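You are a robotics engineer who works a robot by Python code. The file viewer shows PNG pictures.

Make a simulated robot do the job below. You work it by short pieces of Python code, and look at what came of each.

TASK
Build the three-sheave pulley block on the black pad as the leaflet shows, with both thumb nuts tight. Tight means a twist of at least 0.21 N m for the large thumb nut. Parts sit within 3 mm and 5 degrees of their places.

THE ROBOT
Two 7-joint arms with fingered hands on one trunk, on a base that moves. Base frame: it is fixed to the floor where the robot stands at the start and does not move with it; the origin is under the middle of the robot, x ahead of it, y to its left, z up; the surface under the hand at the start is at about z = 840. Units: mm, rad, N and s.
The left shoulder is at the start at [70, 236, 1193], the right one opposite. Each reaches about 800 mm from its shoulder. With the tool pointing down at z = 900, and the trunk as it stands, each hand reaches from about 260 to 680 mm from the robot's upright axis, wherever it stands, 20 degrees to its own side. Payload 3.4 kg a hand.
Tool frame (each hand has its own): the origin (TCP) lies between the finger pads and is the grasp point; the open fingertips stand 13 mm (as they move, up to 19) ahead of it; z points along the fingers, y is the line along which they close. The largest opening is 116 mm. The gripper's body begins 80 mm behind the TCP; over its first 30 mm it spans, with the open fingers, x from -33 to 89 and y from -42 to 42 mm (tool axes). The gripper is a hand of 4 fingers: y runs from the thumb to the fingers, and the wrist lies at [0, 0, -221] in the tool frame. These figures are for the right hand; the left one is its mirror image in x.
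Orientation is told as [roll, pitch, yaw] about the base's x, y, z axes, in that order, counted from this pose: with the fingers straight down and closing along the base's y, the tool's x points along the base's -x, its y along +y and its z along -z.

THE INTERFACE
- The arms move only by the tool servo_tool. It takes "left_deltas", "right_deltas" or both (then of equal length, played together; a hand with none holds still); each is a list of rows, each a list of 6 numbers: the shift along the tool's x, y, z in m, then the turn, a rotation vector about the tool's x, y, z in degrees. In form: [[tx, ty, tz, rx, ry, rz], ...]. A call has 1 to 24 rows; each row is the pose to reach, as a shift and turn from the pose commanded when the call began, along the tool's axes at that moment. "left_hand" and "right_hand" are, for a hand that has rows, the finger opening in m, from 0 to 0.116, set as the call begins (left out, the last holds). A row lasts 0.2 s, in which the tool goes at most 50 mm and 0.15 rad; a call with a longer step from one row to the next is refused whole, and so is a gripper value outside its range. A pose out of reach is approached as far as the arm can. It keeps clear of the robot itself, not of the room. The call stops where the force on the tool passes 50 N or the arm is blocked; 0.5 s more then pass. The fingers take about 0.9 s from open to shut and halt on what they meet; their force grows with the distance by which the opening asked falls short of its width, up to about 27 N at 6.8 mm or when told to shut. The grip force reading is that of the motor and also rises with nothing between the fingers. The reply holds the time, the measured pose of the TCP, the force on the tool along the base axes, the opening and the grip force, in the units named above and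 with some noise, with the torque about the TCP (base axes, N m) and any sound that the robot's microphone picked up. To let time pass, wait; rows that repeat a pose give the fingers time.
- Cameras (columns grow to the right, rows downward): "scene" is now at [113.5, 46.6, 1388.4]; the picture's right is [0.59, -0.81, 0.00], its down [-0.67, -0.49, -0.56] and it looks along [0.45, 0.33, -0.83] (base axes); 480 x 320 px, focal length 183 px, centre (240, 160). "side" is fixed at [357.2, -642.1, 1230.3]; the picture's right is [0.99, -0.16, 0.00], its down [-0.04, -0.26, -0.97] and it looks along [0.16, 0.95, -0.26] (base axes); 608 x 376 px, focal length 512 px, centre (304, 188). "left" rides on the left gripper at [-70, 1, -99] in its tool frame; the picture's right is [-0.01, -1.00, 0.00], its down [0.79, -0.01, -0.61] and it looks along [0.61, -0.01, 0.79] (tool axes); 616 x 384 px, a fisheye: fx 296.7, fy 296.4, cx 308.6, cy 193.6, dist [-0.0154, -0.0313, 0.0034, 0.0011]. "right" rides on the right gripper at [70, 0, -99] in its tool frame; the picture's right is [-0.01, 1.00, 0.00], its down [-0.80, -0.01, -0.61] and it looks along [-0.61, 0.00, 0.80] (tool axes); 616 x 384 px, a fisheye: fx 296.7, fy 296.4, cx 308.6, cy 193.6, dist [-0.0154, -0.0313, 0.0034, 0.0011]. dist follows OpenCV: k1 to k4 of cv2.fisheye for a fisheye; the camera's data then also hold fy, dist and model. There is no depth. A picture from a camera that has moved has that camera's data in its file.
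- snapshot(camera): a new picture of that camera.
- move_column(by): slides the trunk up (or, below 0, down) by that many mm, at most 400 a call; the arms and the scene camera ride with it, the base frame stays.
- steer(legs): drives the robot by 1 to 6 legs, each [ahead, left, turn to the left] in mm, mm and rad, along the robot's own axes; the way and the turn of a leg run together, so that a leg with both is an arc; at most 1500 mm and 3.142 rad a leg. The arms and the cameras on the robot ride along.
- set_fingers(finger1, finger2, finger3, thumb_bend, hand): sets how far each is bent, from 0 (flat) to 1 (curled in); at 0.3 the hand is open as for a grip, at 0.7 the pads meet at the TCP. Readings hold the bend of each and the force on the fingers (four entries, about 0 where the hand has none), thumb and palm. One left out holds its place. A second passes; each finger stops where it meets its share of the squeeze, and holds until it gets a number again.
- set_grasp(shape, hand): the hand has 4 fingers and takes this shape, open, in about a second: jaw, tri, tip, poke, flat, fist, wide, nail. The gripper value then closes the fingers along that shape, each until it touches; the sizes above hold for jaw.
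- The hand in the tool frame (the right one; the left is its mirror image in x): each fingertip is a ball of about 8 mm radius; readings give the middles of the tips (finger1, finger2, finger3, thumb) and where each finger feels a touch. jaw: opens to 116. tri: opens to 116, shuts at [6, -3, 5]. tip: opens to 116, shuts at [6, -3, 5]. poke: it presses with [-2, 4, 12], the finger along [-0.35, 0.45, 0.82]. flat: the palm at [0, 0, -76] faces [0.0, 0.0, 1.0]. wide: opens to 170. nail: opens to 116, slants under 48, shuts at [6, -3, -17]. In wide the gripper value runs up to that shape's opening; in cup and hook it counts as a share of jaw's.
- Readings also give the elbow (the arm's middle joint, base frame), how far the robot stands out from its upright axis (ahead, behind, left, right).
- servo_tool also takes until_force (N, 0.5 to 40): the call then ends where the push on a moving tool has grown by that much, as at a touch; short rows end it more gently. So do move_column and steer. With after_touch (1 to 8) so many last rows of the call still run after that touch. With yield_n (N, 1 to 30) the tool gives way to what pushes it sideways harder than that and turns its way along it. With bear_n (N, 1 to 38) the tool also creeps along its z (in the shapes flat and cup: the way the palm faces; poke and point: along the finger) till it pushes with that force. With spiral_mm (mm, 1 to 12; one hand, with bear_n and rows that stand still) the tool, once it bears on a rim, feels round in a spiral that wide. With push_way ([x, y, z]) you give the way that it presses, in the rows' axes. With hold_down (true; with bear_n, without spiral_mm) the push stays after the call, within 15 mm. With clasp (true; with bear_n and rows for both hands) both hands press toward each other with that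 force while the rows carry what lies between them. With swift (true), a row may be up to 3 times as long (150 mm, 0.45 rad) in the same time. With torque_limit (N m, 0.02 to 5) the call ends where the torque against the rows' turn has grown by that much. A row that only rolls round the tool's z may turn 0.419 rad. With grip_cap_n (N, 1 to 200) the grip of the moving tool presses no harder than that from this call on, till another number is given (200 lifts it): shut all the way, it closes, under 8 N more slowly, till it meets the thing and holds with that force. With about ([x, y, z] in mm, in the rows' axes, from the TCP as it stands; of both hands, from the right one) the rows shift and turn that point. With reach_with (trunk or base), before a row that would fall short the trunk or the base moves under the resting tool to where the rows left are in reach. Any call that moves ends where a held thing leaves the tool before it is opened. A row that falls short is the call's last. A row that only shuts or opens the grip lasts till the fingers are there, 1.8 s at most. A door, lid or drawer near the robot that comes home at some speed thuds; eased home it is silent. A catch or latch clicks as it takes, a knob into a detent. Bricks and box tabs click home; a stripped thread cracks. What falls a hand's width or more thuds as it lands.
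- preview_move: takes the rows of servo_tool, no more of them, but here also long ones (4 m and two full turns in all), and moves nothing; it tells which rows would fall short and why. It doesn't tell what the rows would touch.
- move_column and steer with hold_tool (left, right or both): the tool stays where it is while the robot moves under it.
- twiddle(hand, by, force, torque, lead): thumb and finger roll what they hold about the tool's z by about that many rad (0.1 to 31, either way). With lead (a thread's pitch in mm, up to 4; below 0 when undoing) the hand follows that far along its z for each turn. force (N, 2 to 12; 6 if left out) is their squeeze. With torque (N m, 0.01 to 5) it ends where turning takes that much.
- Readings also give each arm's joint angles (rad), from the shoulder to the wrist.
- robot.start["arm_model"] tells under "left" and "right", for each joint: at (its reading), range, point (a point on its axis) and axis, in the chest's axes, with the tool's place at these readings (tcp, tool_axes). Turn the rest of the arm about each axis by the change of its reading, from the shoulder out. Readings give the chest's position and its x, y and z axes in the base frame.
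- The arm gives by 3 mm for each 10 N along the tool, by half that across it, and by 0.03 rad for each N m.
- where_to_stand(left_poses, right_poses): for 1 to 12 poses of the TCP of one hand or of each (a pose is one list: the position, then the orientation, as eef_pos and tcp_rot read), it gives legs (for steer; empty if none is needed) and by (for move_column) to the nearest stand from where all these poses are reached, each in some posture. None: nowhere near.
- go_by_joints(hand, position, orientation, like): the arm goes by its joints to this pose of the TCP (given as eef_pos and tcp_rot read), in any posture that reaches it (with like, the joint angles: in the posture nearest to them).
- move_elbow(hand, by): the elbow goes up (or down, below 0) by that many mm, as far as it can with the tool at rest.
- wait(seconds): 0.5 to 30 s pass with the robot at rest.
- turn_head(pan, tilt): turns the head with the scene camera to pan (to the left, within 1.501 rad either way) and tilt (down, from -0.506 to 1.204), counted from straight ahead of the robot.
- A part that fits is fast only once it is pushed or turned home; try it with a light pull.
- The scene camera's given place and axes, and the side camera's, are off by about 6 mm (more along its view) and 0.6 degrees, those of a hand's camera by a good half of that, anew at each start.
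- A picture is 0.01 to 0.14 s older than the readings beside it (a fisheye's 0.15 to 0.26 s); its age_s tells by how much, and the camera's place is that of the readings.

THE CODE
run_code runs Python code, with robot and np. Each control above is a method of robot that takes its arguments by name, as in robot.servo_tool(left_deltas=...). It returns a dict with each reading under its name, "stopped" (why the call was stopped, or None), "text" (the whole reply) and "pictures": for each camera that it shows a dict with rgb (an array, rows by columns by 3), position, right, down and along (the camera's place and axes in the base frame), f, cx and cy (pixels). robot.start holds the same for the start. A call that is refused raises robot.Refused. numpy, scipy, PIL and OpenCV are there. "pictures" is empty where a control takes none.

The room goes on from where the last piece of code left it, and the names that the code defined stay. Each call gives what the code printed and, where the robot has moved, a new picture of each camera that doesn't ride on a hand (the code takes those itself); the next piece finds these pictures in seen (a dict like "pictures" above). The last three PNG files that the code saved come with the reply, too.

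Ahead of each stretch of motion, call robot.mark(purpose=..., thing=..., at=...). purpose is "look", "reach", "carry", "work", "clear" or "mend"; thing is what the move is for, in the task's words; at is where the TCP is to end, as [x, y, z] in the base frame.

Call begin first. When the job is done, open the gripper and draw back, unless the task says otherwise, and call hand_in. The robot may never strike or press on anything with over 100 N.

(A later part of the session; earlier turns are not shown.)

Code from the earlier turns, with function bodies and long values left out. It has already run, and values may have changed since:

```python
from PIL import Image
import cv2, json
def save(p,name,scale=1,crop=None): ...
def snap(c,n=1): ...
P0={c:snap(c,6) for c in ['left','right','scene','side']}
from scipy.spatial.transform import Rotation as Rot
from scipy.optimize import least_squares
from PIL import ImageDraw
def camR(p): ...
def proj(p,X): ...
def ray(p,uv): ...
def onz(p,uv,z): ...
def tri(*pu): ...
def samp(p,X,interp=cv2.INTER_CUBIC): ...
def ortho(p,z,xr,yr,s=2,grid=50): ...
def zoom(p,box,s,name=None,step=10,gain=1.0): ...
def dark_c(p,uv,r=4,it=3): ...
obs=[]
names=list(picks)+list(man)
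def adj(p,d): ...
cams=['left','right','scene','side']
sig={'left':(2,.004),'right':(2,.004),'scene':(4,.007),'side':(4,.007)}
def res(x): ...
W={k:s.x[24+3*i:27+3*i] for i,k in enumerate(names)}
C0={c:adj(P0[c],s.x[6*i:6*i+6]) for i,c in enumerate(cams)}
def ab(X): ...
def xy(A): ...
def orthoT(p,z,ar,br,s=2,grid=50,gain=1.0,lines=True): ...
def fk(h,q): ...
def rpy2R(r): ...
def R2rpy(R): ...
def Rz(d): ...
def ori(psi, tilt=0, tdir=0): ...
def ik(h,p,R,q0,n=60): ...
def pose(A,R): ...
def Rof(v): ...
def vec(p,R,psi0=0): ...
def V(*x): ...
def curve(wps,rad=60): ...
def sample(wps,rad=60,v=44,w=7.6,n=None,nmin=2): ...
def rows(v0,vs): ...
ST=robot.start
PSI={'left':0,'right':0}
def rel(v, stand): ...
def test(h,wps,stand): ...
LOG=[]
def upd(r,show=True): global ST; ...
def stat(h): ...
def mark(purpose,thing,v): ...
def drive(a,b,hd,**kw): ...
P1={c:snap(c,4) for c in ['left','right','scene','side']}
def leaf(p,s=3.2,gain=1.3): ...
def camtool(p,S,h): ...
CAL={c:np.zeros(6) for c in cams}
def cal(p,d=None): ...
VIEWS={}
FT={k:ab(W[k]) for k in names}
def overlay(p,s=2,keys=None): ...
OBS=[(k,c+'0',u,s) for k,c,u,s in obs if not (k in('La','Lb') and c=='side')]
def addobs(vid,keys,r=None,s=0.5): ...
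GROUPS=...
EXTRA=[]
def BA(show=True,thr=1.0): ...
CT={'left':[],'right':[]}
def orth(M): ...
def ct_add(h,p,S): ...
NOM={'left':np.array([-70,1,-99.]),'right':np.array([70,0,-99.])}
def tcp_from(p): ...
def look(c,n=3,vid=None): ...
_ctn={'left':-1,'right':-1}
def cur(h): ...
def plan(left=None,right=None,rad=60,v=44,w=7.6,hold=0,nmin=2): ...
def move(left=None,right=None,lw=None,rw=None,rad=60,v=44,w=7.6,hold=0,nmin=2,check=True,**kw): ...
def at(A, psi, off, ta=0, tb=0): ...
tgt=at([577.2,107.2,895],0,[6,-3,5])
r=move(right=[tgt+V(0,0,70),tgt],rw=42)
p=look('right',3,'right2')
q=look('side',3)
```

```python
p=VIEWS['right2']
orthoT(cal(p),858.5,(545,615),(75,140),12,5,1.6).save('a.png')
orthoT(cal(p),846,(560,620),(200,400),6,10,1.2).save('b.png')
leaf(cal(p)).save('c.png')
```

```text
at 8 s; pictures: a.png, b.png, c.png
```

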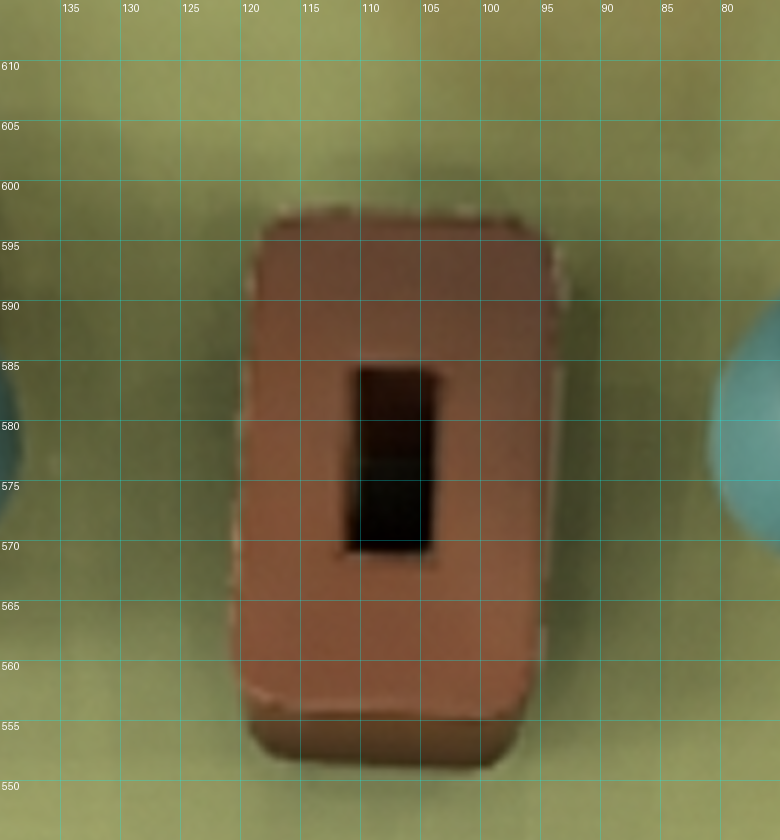

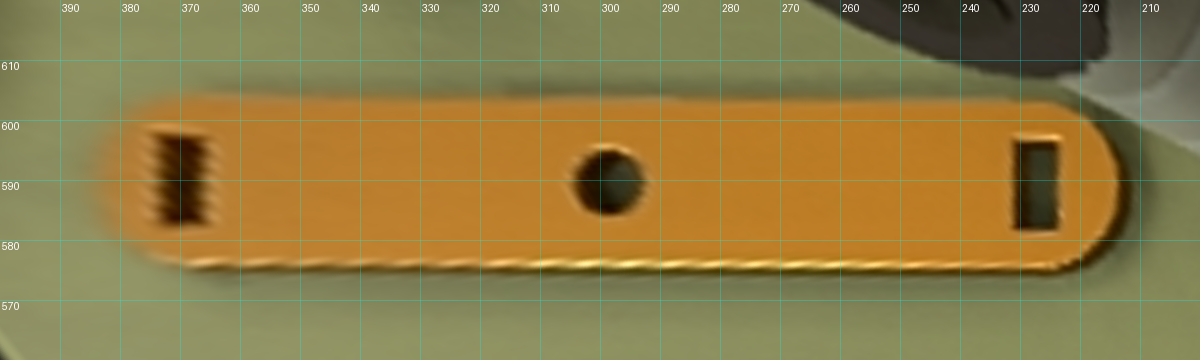

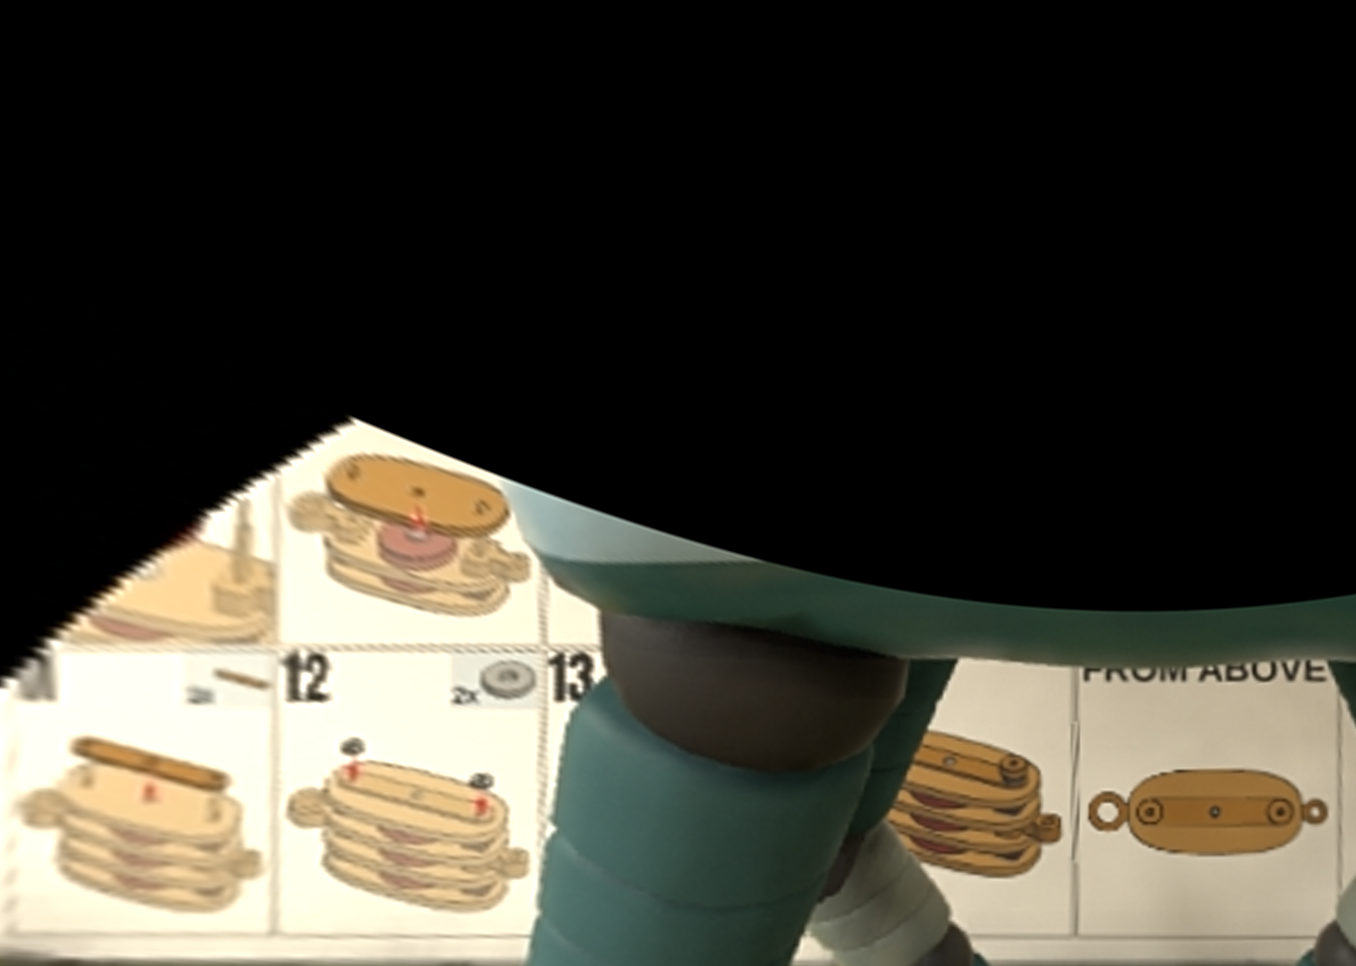

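```python
def edgefit(p,pts,nrm,c0,z,yaw=0,rng=2.5,fityaw=True,it=3,sgn=None,fitscale=False):
    # pts,nrm: contour in part axes; returns a,b,yaw
    q=cal(p); x=np.array([c0[0],c0[1],yaw,0.]); ts=np.arange(-rng,rng+.01,0.1)
    for k in range(it):
        M=Rz(x[2])[:2,:2]; N=nrm@M.T; Pp=pts@M.T+x[:2]+N*x[3]
        S=Pp[:,None,:]+ts[None,:,None]*N[:,None,:]
        I=samp(q,xy(np.concatenate([S,np.full(S.shape[:2]+(1,),z)],-1)))
        I=cv2.GaussianBlur(I,(0,0),sigmaX=2,sigmaY=0.6)
        D=np.gradient(I,axis=1)
        G=np.linalg.norm(D,axis=2) if sgn is None else np.maximum((D*np.asarray(sgn,float)).sum(2),0)
        G=G*np.exp(-(ts/rng/1.3)**2)
        j=G.argmax(1); t=ts[j]; g=G.max(1); ok=(j>0)&(j<len(ts)-1)
        wt=np.minimum(g/max(np.median(g),1e-6),1.)*ok
        rel_=Pp-x[:2]
        A=np.c_[N,np.radians(1)*(rel_[:,0]*N[:,1]-rel_[:,1]*N[:,0])*fityaw,np.ones(len(N))*fitscale]
        d=np.zeros(4)
        for m in range(8):
            e=t-A@d; ww=wt/(1+(e/0.35)**2) if m else wt
            d=np.linalg.solve(A.T@(A*ww[:,None])+1e-6*np.eye(4),A.T@(ww*t))
        x+=d
    edgefit.dbg=(Pp+t[:,None]*N,np.median(np.abs(e)),x[3])
    return x[:3]
def circ(r,n=48,a0=0,a1=360):
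    t=np.radians(np.linspace(a0,a1,n,endpoint=False)); N=np.c_[np.cos(t),np.sin(t)]; return r*N,N
def rect(la,lb,ca=1.5,n=12):
    P=[];N=[]
    for s in (-1,1):
        for t in np.linspace(-la/2+ca,la/2-ca,n): P.append((t,s*lb/2)); N.append((0,s))
        for t in np.linspace(-lb/2+ca,lb/2-ca,n): P.append((s*la/2,t)); N.append((s,0))
    return np.array(P,float),np.array(N,float)
def cat(*cs): return np.vstack([c[0] for c in cs]),np.vstack([c[1] for c in cs])
def shift(c,d): return c[0]+d,c[1]
def dbg(p,z,c,ha,hb,s=10,gain=1.4,pts=None,grid=5,marks=()):
    ar=(c[0]-ha,c[0]+ha); br=(c[1]-hb,c[1]+hb)
    im=orthoT(cal(p),z,ar,br,s,grid,gain,lines=False); d=ImageDraw.Draw(im)
    for q in (edgefit.dbg[0] if pts is None else pts):
        u,v=(br[1]-q[1])*s,(ar[1]-q[0])*s; d.ellipse([u-1,v-1,u+1,v+1],fill=(0,255,0))
    for q in list(marks)+[c]:
        u,v=(br[1]-q[1])*s,(ar[1]-q[0])*s; d.line([(u-8,v),(u+8,v)],fill=(255,0,255)); d.line([(u,v-8),(u,v+8)],fill=(255,0,255))
    return im
def addfit(k,vid,x,z,s=0.4):
    OBS.append((k,vid,proj(cal(VIEWS[vid]),xy([x[0],x[1],z])),s))
def hcat(ims,name):
    im=Image.new('RGB',(sum(i.width for i in ims),max(i.height for i in ims))); x=0
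    for i in ims: im.paste(i,(x,0)); x+=i.width
    im.save(name)
SLOT=rect(15,7); SPC=cat(SLOT,rect(42,26,6))
x=edgefit(p,*SPC,FT['spM2'],858.5,-2); print(x,edgefit.dbg[1]); ims=[dbg(p,858.5,x,26,18)]; addfit('spM2','right2',x,858.5,0.5)
x=edgefit(p,*circ(10.3),FT['eyeLr'],857.5,fityaw=False,fitscale=True); print(x,edgefit.dbg[1:]); ims.append(dbg(p,857.5,x,26,26)); addfit('eyeLr','right2',x,857.5,0.6)
x=edgefit(p,*circ(5.5),FT['buL2'],858,fityaw=False,fitscale=True); print(x,edgefit.dbg[1:]); ims.append(dbg(p,858,x,26,18)); addfit('buL2','right2',x,858,0.6)
hcat(ims,'a.png')
def balls(p,tips,s=4,box=(200,90,420,260)):
    q=cal(p); P,R=tcp_from(p); im=zoom(p,box,s,gain=1.4); d=ImageDraw.Draw(im)
    for t in tips:
        c=P+R@np.asarray(t,float); n=c-q['position']; n/=np.linalg.norm(n); e1=np.cross(n,[0,0,1.]); e1/=np.linalg.norm(e1); e2=np.cross(n,e1)
        for th in np.linspace(0,2*np.pi,40):
            u=(proj(q,c+8*(np.cos(th)*e1+np.sin(th)*e2))-box[:2])*s; d.ellipse([u[0]-1,u[1]-1,u[0]+1,u[1]+1],fill=(255,255,0))
    return im
balls(p,[[19,29,5],[-19,29,5],[-19,-29,5],[19,-29,5]],6).save('b.png')
print(np.mean([c[0] for c in CT['right']],0),np.std([c[0] for c in CT['right']],0))
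```

```text
[576.54905826 107.27008557  -3.31037465] 0.20344652137549513
[519.51412385 -58.66863764   0.        ] (np.float64(0.06889009715012512), np.float64(1.6167319620827332))
[637.54276675 332.73132101   0.        ] (np.float64(0.13656944420879974), np.float64(-0.15379086301628084))
[ 70.80773889   1.94749399 -98.03934259] [0.5258084  0.49113699 0.49345284]
at 8 s; pictures: a.png, b.png
```

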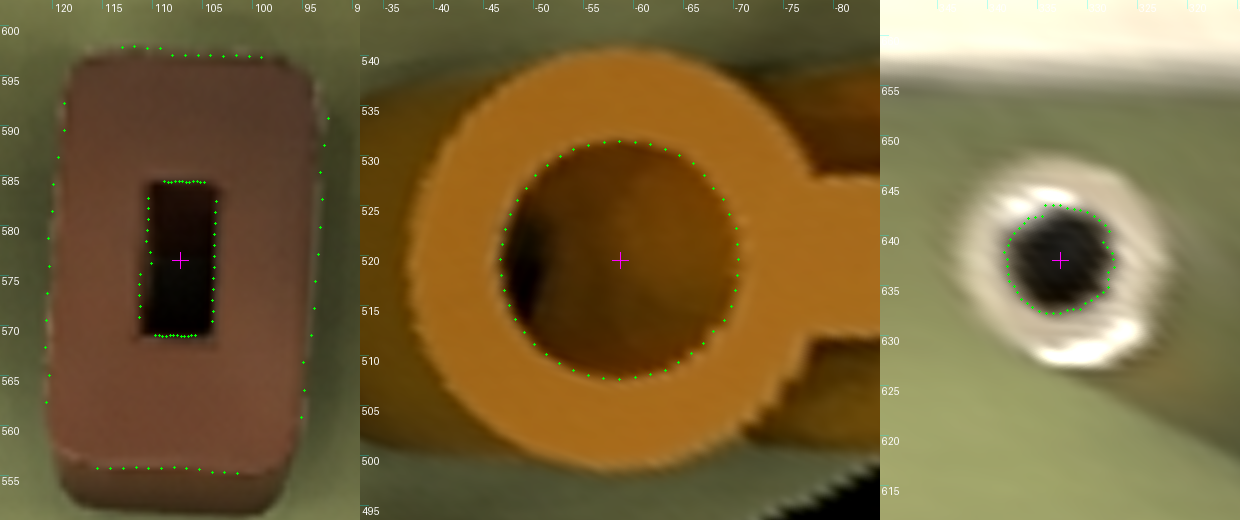

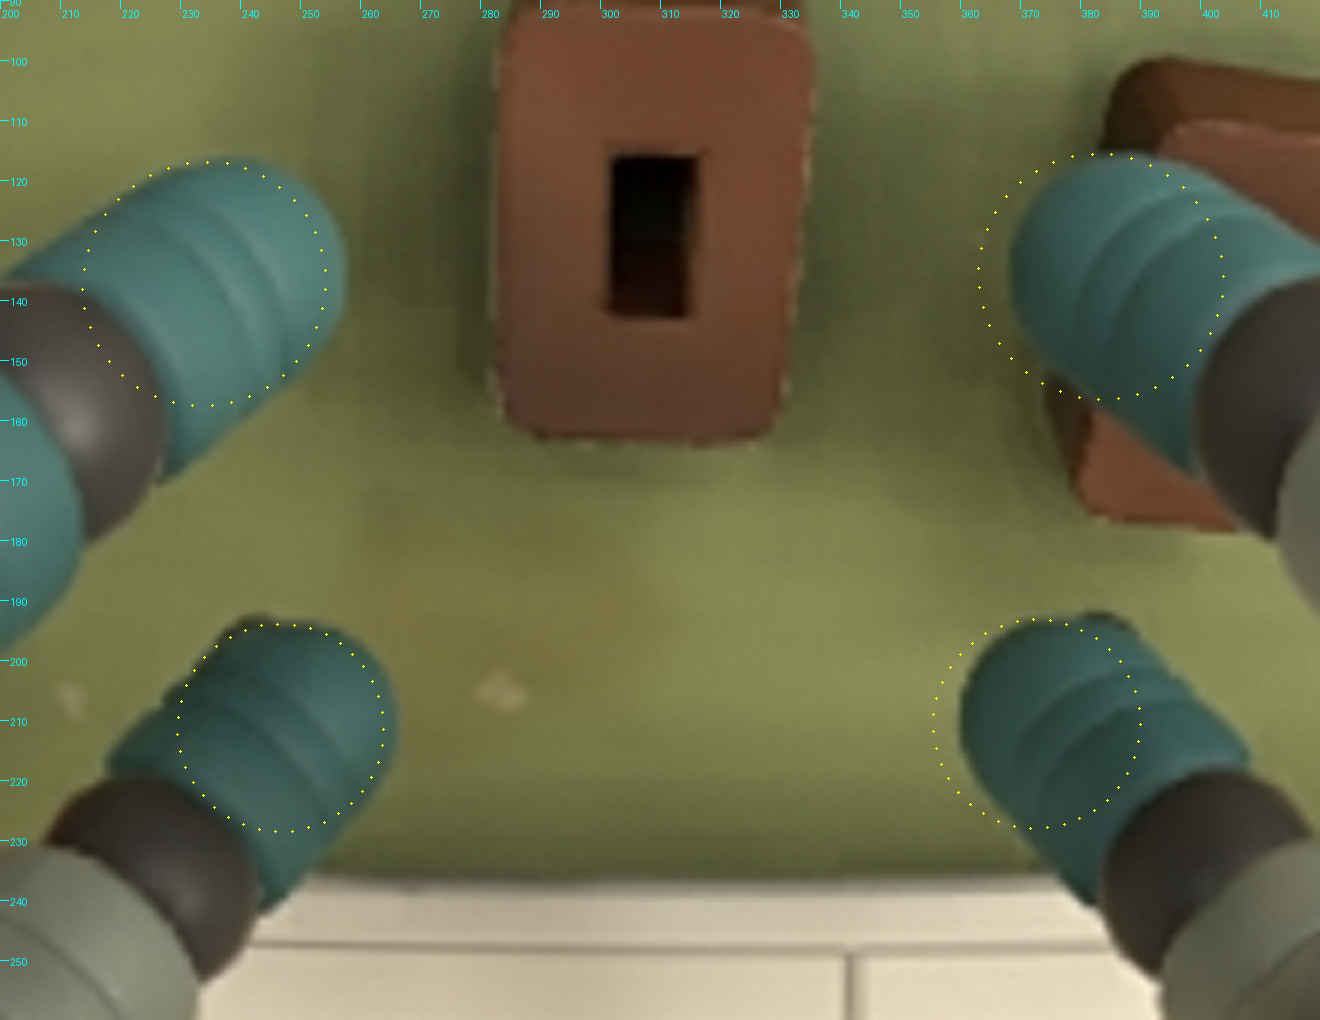

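```python
def tcp_from(p):
    h=p['cam']; raw=p.get('raw',p)
    M=orth(np.mean([c[1] for c in CT[h]],0))
    R=orth(camR(raw)).T@M
    return np.asarray(raw['position'])-R@NOM[h],R
def fingercon(vid,pairs,s=1.0):
    p=VIEWS[vid]; P,R=tcp_from(p)
    for t,u in pairs:
        EXTRA.append(lambda X,D,t=np.array(t,float),u=np.array(u,float):(proj(cal(p,D[p['cam']]),P+R@t)-u)/s)
fingercon('right2',[((19,0,5),(313.1,136.15)),((-19,0,5),(312.9,210.8))])
OBS.append(('padBR','right2',np.array([107.3,76.3]),0.7)); OBS.append(('padBL','right2',np.array([536.3,80.3]),0.7))
addobs('right2',['R2a','R2c'],r=8,s=0.7)
BA()
for k in ['spM2','spM1','tipL','tipR','tipC','baseC','padBL','buL2']: print(k,np.round(FT[k],1))
z=FT['spM2'][2]; x=edgefit(p,*SPC,FT['spM2'],z,-3); print(x, cur('right'))
```

```text
left [ 1.99  0.46  1.92  0.19  0.01 -0.22] [0.99 1.44 0.94 0.19 0.1  0.08]
right [-0.09 -0.66  2.49 -0.16 -0.47  0.01] [0.33 0.41 1.26 0.06 0.08 0.06]
scene [ 1.71 -0.54 -6.85  0.64  0.08  0.55] [1.97 2.17 1.28 0.19 0.15 0.09]
side [-2.23 -2.72  5.97 -0.07 -0.11  0.09] [1.78 2.04 1.82 0.1  0.09 0.09]
rms 0.600777761298207 [('shL2', 'side0', [0.4, 1.1]), ('spM2', 'left0', [-0.1, 1.9]), ('tipC', 'right0', [-1.2, 0.2]), ('spL', 'left1', [-0.0, -1.1]), ('eyeSr', 'right1', [-1.4, 1.7])]
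spM2 [575.  107.6 859.2]
spM1 [584.2 161.5 859.2]
tipL [457.  184.3 959.3]
tipR [456.5  43.  959.3]
tipC [456.8 113.9 943.2]
baseC [456.7 113.6 855. ]
padBL [536.1 252.6 844. ]
buL2 [635.6 331.  858.2]
[575.0367357  107.55372966  -3.16772056] [ 5.80111153e+02  1.09899237e+02  8.98570668e+02  2.92522023e-01
  1.39981692e-01 -2.09409437e-01]
at 8 s; pictures: none, as the robot has not moved
```

```python
def fing(h):
    print(' ',ST[h+'_shape'],'tips',ST[h+'_fingertips'],'bend',ST[h+'_bend'],'ff',ST[h+'_finger forces'],[ (k,v) for k,v in ST.items() if k.startswith(h) and 'touch' in k])
def grip(h,w=0,cap=15,n=1,**kw):
    r=upd(robot.servo_tool(**{h+'_deltas':[[0]*6]*n,h+'_hand':w/1000},grip_cap_n=cap,**kw)); stat(h); fing(h)
    ex=[l for l in r['text'].split('\n') if not l.startswith(('left_','right_','clock','trunk t','robot x','stands','chest','head p'))]
    if ex: print(ex)
    return r
g=V(575,107.5,858,-3)
mark('reach','spacer',g)
r=move(right=[g+V(0,0,18),g],rw=38,v=20,rad=10)
r=grip('right')
p=look('right',3,'right3'); v=cur('right')
x=edgefit(p,*SLOT,FT['spM2'],FT['spM2'][2],-3); print(x)
save(p,'a.png',2); dbg(p,FT['spM2'][2],x,28,28).save('b.png')
```

```text
right t 8.9 [ 5.747e+02  1.087e+02  8.587e+02 -3.300e+00 -1.000e-01  2.000e-01] F [-0.6  0.1 -0.1] T [-0.02  0.03  0.03] w 38.0 g 0.1 stop None
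["right joints allow a turn about the tool's z of: [3.142, -2.618]"]
right t 10.1 [ 5.748e+02  1.087e+02  8.586e+02 -3.300e+00 -1.000e-01  2.000e-01] F [-0.8  1.4  0.6] T [-0.02  0.02 -0.01] w 20.0 g 10.7 stop None
  tip tips [[19.0, 8.7, 1.5], [-19.0, 18.5, 3.5], [-18.4, -17.1, 3.6], [19.1, -9.6, 1.0]] bend [0.7, 0.63, 0.63, 0.65] ff [7.0, 12.7, 14.1, 0.0, 4.0, 0.0] [('right_touch', [[12.6, 7.3, 2.1], [-19.4, 13.3, 4.3], [-18.6, -12.9, 3.9], [12.5, -9.1, 1.6]])]
["right joints allow a turn about the tool's z of: [3.142, -2.618]"]
[574.78828833 108.58279963  -1.003146  ]
at 10 s; pictures: scene, side, a.png, b.png
```

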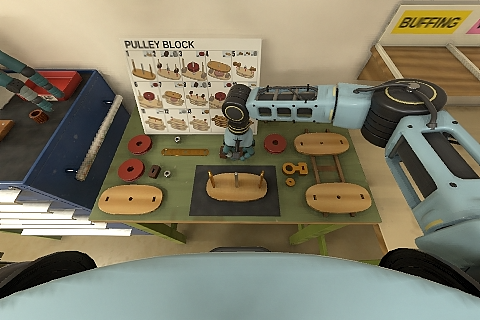

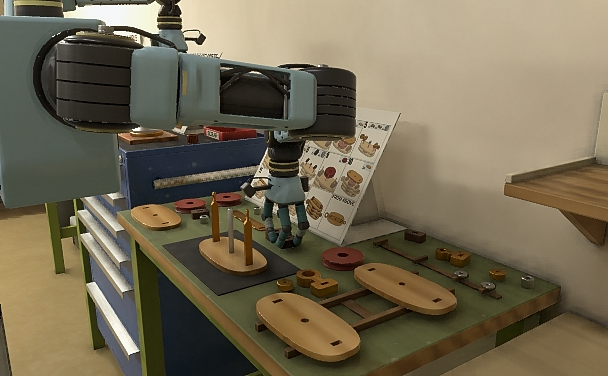

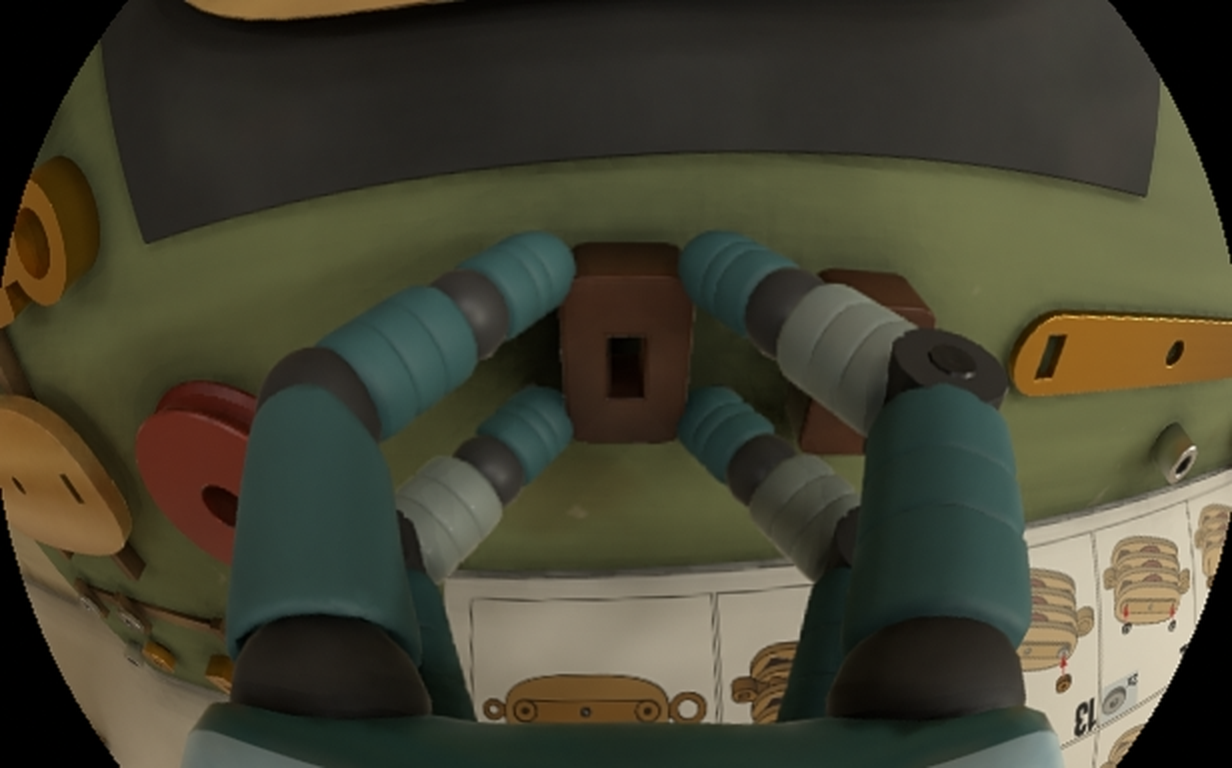

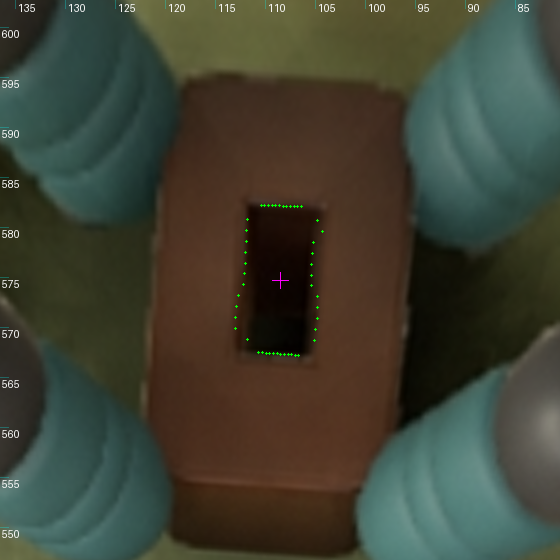

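```python
p=look('right',2); print(p['age_s'])
save(p,'a.png',2)
print(ST['text'])
```

```text
0.196
clock: 10.1
left_eef_pos: [245.7, 699.6, 1144.2]
left_tcp_rot: [-0.004, 0.002, 0.448]
left_ft_force: [-0.4, 0.0, 0.2]
left_mean force: [-0.05, -0.08, 0.03]
left_ft_torque: [0.0, -0.03, -0.02]
left_width: 116.0
left_grip_force: 0.0
left_shape: jaw
left_bend: [0.3, 0.3, 0.3, 0.3]
left_finger forces: [0.1, 0.0, 0.0, 0.1, 0.0, 0.1]
left_fingertips: [[-19.6, 66.0, 4.8], [19.5, 66.0, 3.9], [19.9, -66.3, 5.0], [-18.9, -65.9, 5.3]]
left_joint angles: [-0.009, 2.112, 0.155, 1.731, -1.012, 1.611, -1.353]
left_elbow: [-46.3, 604.7, 1339.3]
right_eef_pos: [476.4, 339.0, 860.0]
right_tcp_rot: [0.003, 0.0, 0.376]
right_ft_force: [-1.3, 0.9, 0.6]
right_mean force: [0.01, 0.03, -0.02]
right_ft_torque: [-0.03, 0.01, -0.01]
right_width: 20.0
right_grip_force: 10.7
right_shape: tip
right_bend: [0.7, 0.63, 0.63, 0.65]
right_finger forces: [7.0, 12.7, 14.1, 0.0, 4.0, 0.0]
right_fingertips: [[19.0, 8.7, 1.5], [-19.0, 18.5, 3.5], [-18.4, -17.1, 3.6], [19.1, -9.6, 1.0]]
right_touch: [[12.6, 7.3, 2.1], [-19.4, 13.3, 4.3], [-18.6, -12.9, 3.9], [12.5, -9.1, 1.6]]
right_joint angles: [1.459, 0.237, -1.784, 1.491, 1.478, -1.319, -0.223]
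right_elbow: [489.4, 41.8, 1157.5]
right joints allow a turn about the tool's z of: [3.142, -2.618]
trunk travel left (down, up): [-700.0, 240.0]
robot x, y, heading: [66.7, 139.2, 0.449]
stands out: [500.0, 263.0, 540.0, 337.0]
chest position: [68.2, 143.9, 1195.5]
chest axes: [[0.9013, 0.4332, -0.0026], [-0.4332, 0.9013, -0.0014], [0.0017, 0.0024, 1.0]]
head pan, tilt: [0.0, 1.052]
at 10 s; pictures: a.png
```

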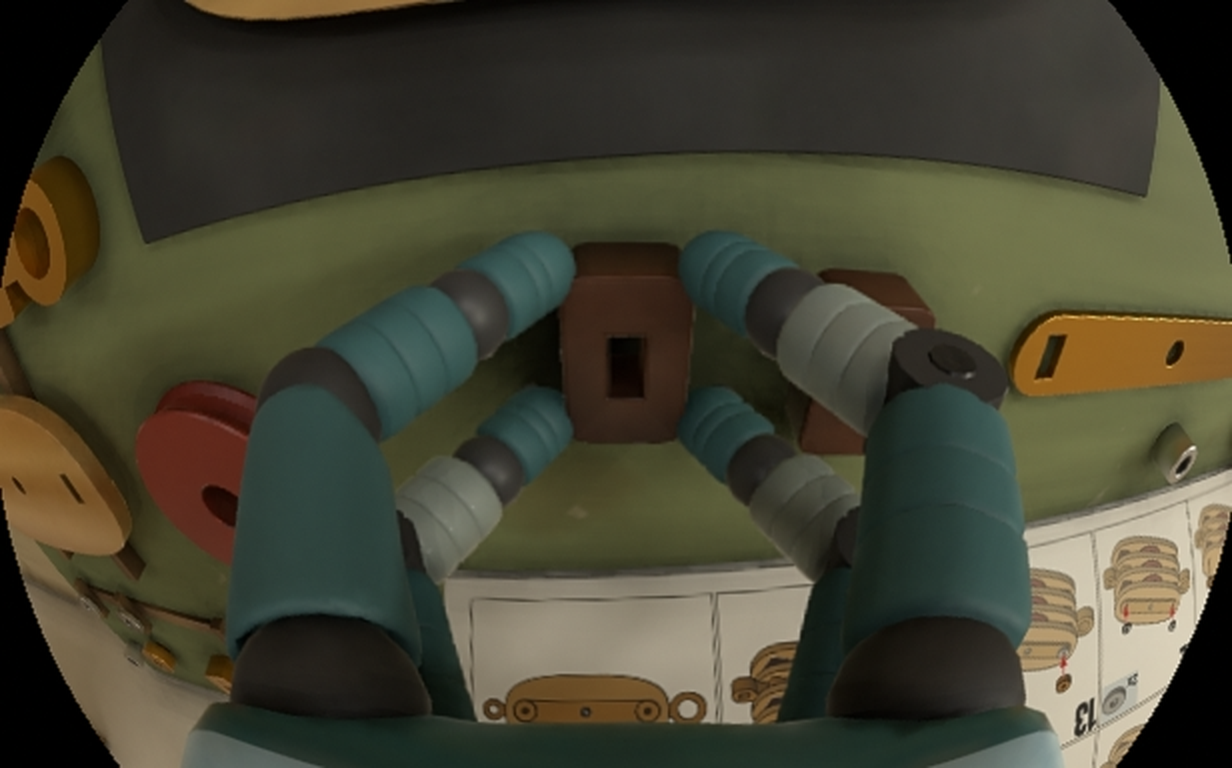

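```python
def settle(t=0.5):
    return upd(robot.wait(seconds=t))
settle(); stat('right'); fing('right')
p=look('right',2); save(p,'a.png',2)
z=FT['spM2'][2]; orthoT(cal(p),z,(545,615),(75,140),10,5,1.6).save('b.png')
```

```text
right t 10.6 [ 5.746e+02  1.088e+02  8.589e+02 -3.300e+00 -0.000e+00  2.000e-01] F [-0.1  0.4  0.8] T [-0.01 -0.02  0.01] w 18.0 g 10.2 stop None
  tip tips [[18.6, 5.2, -0.2], [-19.0, 18.5, 3.5], [-19.5, -18.1, 4.0], [17.9, -9.3, 1.2]] bend [0.73, 0.63, 0.63, 0.66] ff [5.9, 9.7, 10.0, 0.0, 3.7, 0.0] [('right_touch', [[14.1, 2.7, -0.5], [-18.7, 13.3, 3.6], [-19.4, -13.1, 3.0], [13.7, -6.1, 1.9]])]
at 11 s; pictures: scene, side, a.png, b.png
```

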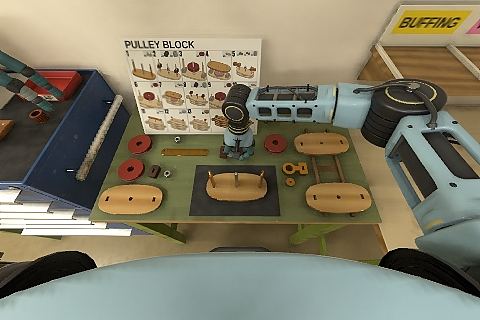

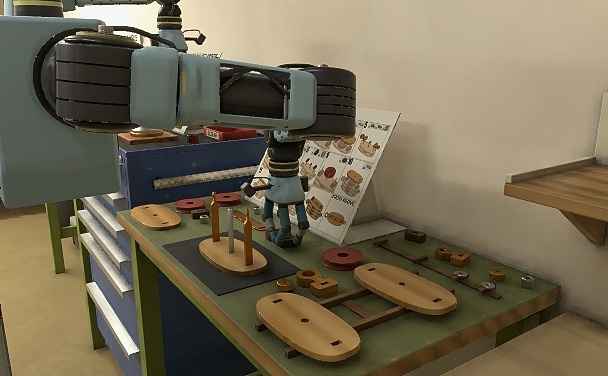

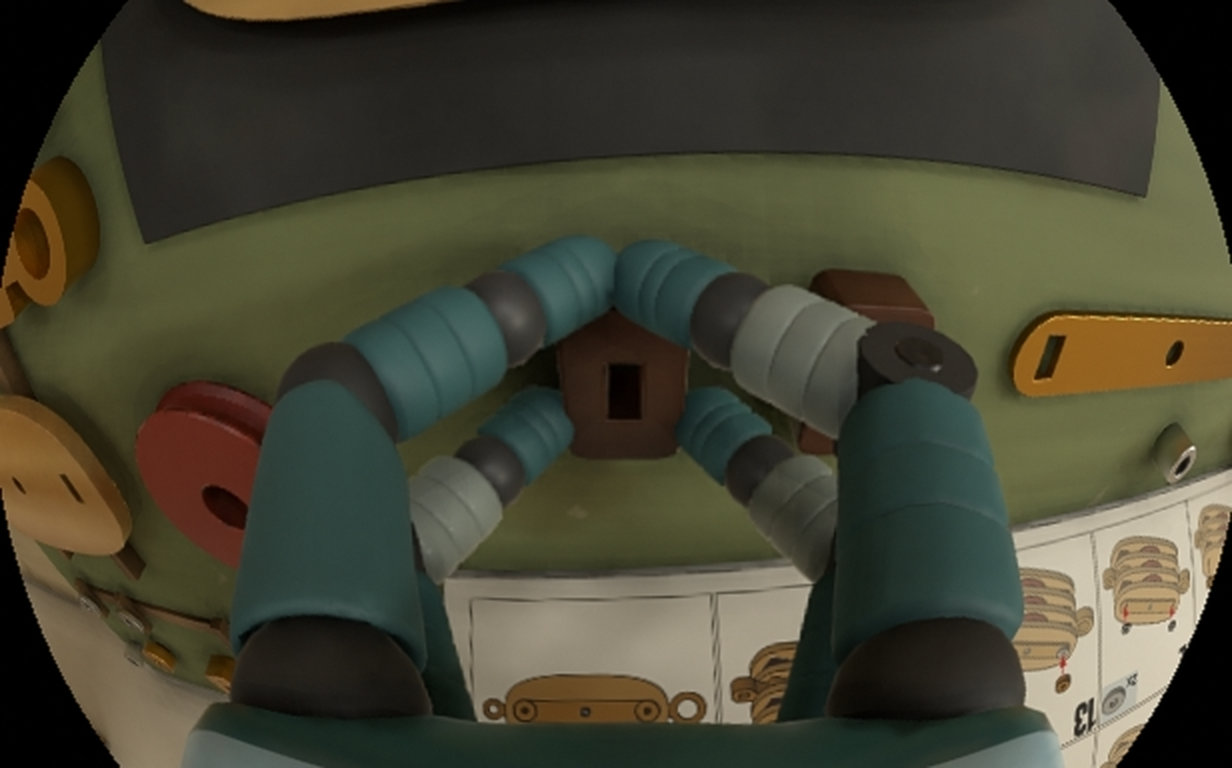

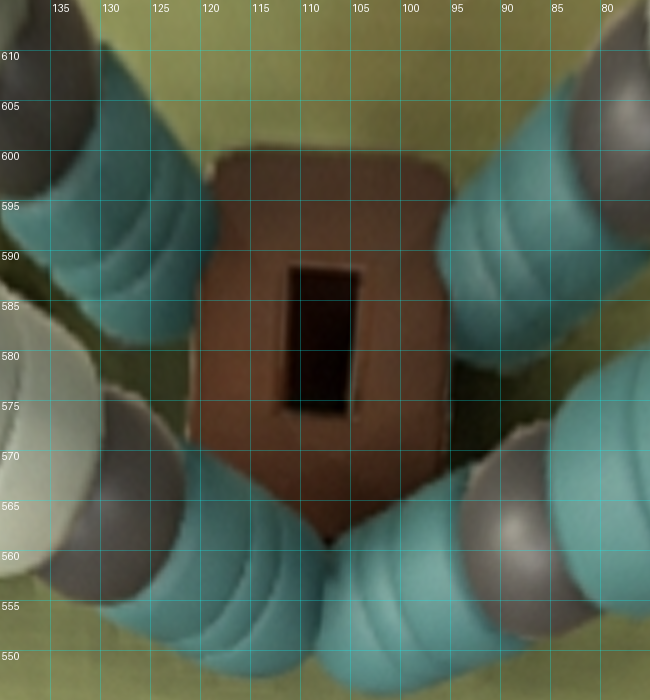

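```python
mark('mend','spacer',V(580,108,858))
r=grip('right',36,cap=200,n=3)
p=look('right',2); z=FT['spM2'][2]
x=edgefit(p,*SPC,[580,108],z,-3,rng=3,it=5); print(x,edgefit.dbg[1]); dbg(p,z,x,30,30).save('b.png')
```

```text
right t 12.0 [ 5.747e+02  1.087e+02  8.587e+02 -3.300e+00 -0.000e+00  2.000e-01] F [-0.   0.1  0.1] T [-0.02 -0.   -0.02] w 36.5 g 0.2 stop None
  tip tips [[18.9, 26.2, 4.5], [-19.0, 26.2, 4.4], [-18.7, -26.3, 4.0], [19.3, -26.1, 4.0]] bend [0.58, 0.58, 0.58, 0.57] ff [0.0, 0.1, 0.0, 0.0, 0.0, 0.0] []
["right joints allow a turn about the tool's z of: [3.142, -2.618]"]
[580.65581318 109.07135616  -8.62439497] 0.20039158949859548
at 12 s; pictures: scene, side, b.png
```

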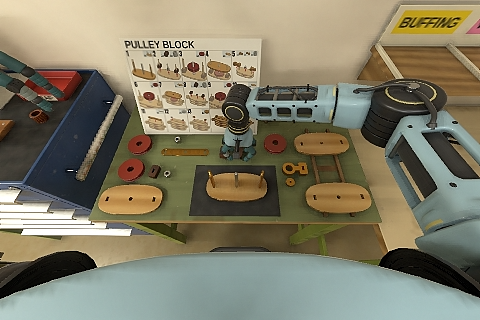

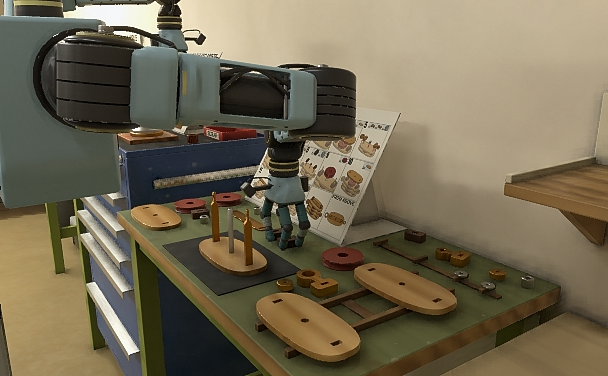

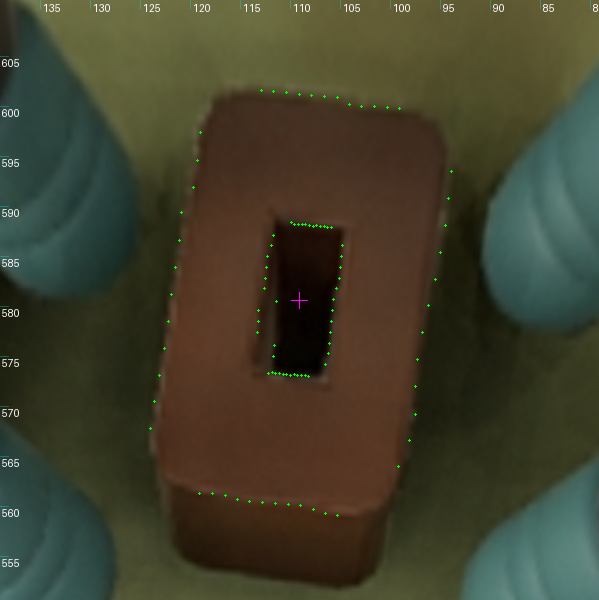

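```python
g=V(580.7,109.1,857.5,-8.6)
r=move(right=[g],v=10,w=3)
r=grip('right',20,cap=200,n=3)
p=look('right',2); z=FT['spM2'][2]
x=edgefit(p,*SLOT,[580.7,109],z,-8.6,rng=2,it=5); print(x,edgefit.dbg[1]); dbg(p,z,x,30,30).save('b.png')
```

```text
right t 13.1 [ 5.820e+02  1.089e+02  8.574e+02 -8.300e+00 -2.000e-01 -0.000e+00] F [-0.2 -0.4 -0.6] T [-0.04 -0.   -0.02] w 36.5 g 0.0 stop None
["right joints allow a turn about the tool's z of: [3.142, -2.793]"]
right t 14.9 [ 5.822e+02  1.087e+02  8.576e+02 -8.300e+00 -2.000e-01 -0.000e+00] F [-0.4  0.4  0.8] T [-0.    0.01  0.03] w 24.8 g 13.6 stop None
  tip tips [[19.3, 15.8, 3.8], [-18.7, 17.7, 4.3], [-18.2, -17.9, 3.9], [19.2, -18.2, 2.3]] bend [0.65, 0.63, 0.63, 0.61] ff [10.4, 12.1, 12.1, 0.1, 10.2, 0.1] [('right_touch', [[16.7, 10.6, 3.9], [-17.0, 12.7, 3.8], [-18.2, -12.8, 3.8], [16.9, -13.4, 3.1]])]
["right joints allow a turn about the tool's z of: [3.142, -2.793]"]
[581.81062232 108.72268724  -9.29828115] 0.10108494761491224
at 15 s; pictures: scene, side, b.png
```

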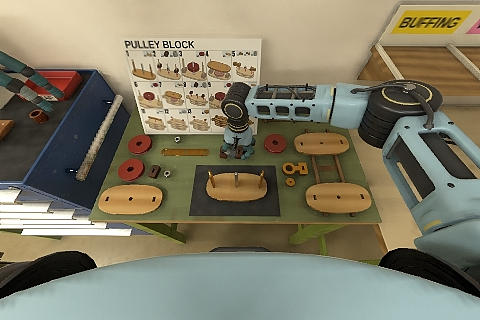

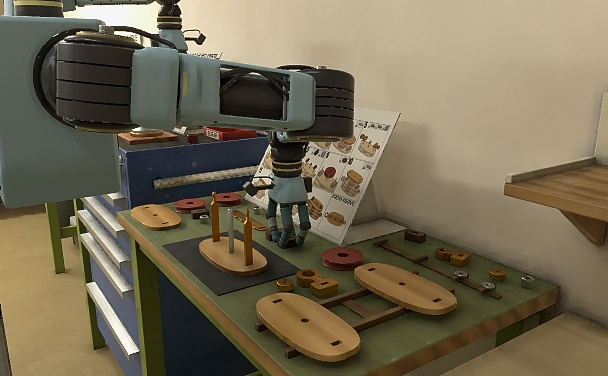

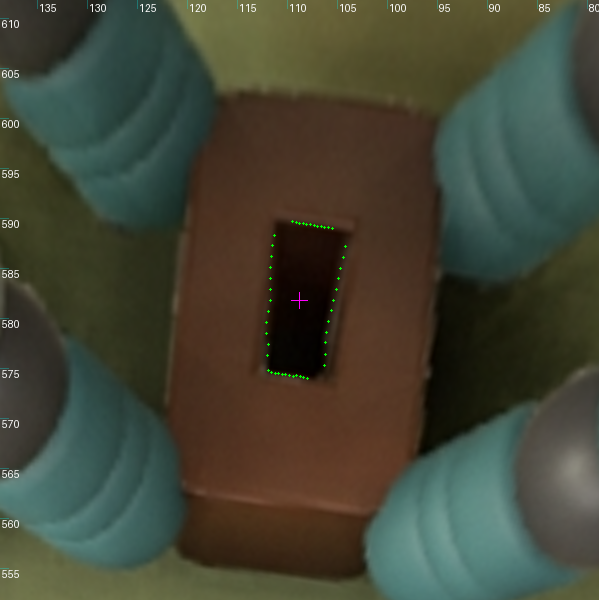

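```python
def inhand(p,A,yaw):
    P,R=tcp_from(p); v=vec(P,R,PSI[p['cam']]); return R.T@(xy(A)-P), yaw-v[3]
def heldpos(p,off):
    P,R=tcp_from(p); return ab(P+R@off)
SPH=cat(rect(42,26,11,10),tuple(c[np.abs(SLOT[1][:,0])>0] for c in SLOT))
x=edgefit(p,*SPH,[581.8,108.7],z,-5.5,rng=1.5,it=5); print(x,edgefit.dbg[1])
off,dy=inhand(p,[x[0],x[1],z],x[2]); print(off,dy)
t=V(481,43,988,-dy)
mark('carry','spacer',V(456.5,43,884))
r=move(right=[V(580,107,925,-7),V(535,68,992,-4),t],rad=45,hold=1); fing('right')
p=look('right',3,'right4'); overlay(p,2,['tipR','tipC','tipL','baseC','padFL','padFR','padBL','padBR','nutN','eyeLr','eyeLs','R1a','R1c','R1b','shR','spM1','buL1']).save('a.png')
A=heldpos(p,off); x=edgefit(p,*SPH,A,A[2],cur('right')[3]+dy,rng=1.5,it=5); print(A,x); dbg(p,A[2],x,30,30).save('b.png')
zoom(p,(270,20,350,140),9,'c.png',10,1.3)
```

```text
[581.74197703 108.22506604  -6.10684979] 0.19512198741091952
[ 0.38397338 -0.51891439 -1.55309264] 2.185395858203914
right t 17.1 [ 4.774e+02  4.430e+01  9.895e+02 -2.500e+00  2.000e-01  3.000e-01] F [ 0.1  0.9 -0.3] T [-0.03 -0.03  0.01] w 23.9 g 12.0 stop None
["right joints allow a turn about the tool's z of: [2.967, -2.967]"]
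  tip tips [[18.5, 16.2, 3.1], [-18.7, 17.7, 4.3], [-18.2, -17.9, 3.9], [19.0, -17.5, 4.1]] bend [0.65, 0.63, 0.64, 0.62] ff [9.9, 12.7, 11.3, 0.1, 11.2, 0.0] [('right_touch', [[17.7, 11.0, 3.1], [-18.2, 13.3, 3.9], [-18.4, -13.1, 3.2], [16.3, -14.2, 3.7]])]
[477.03504108  43.7881352  991.02748786] [477.07680679  43.70960752   0.77769805]
at 17 s; pictures: scene, side, a.png, b.png, c.png
```

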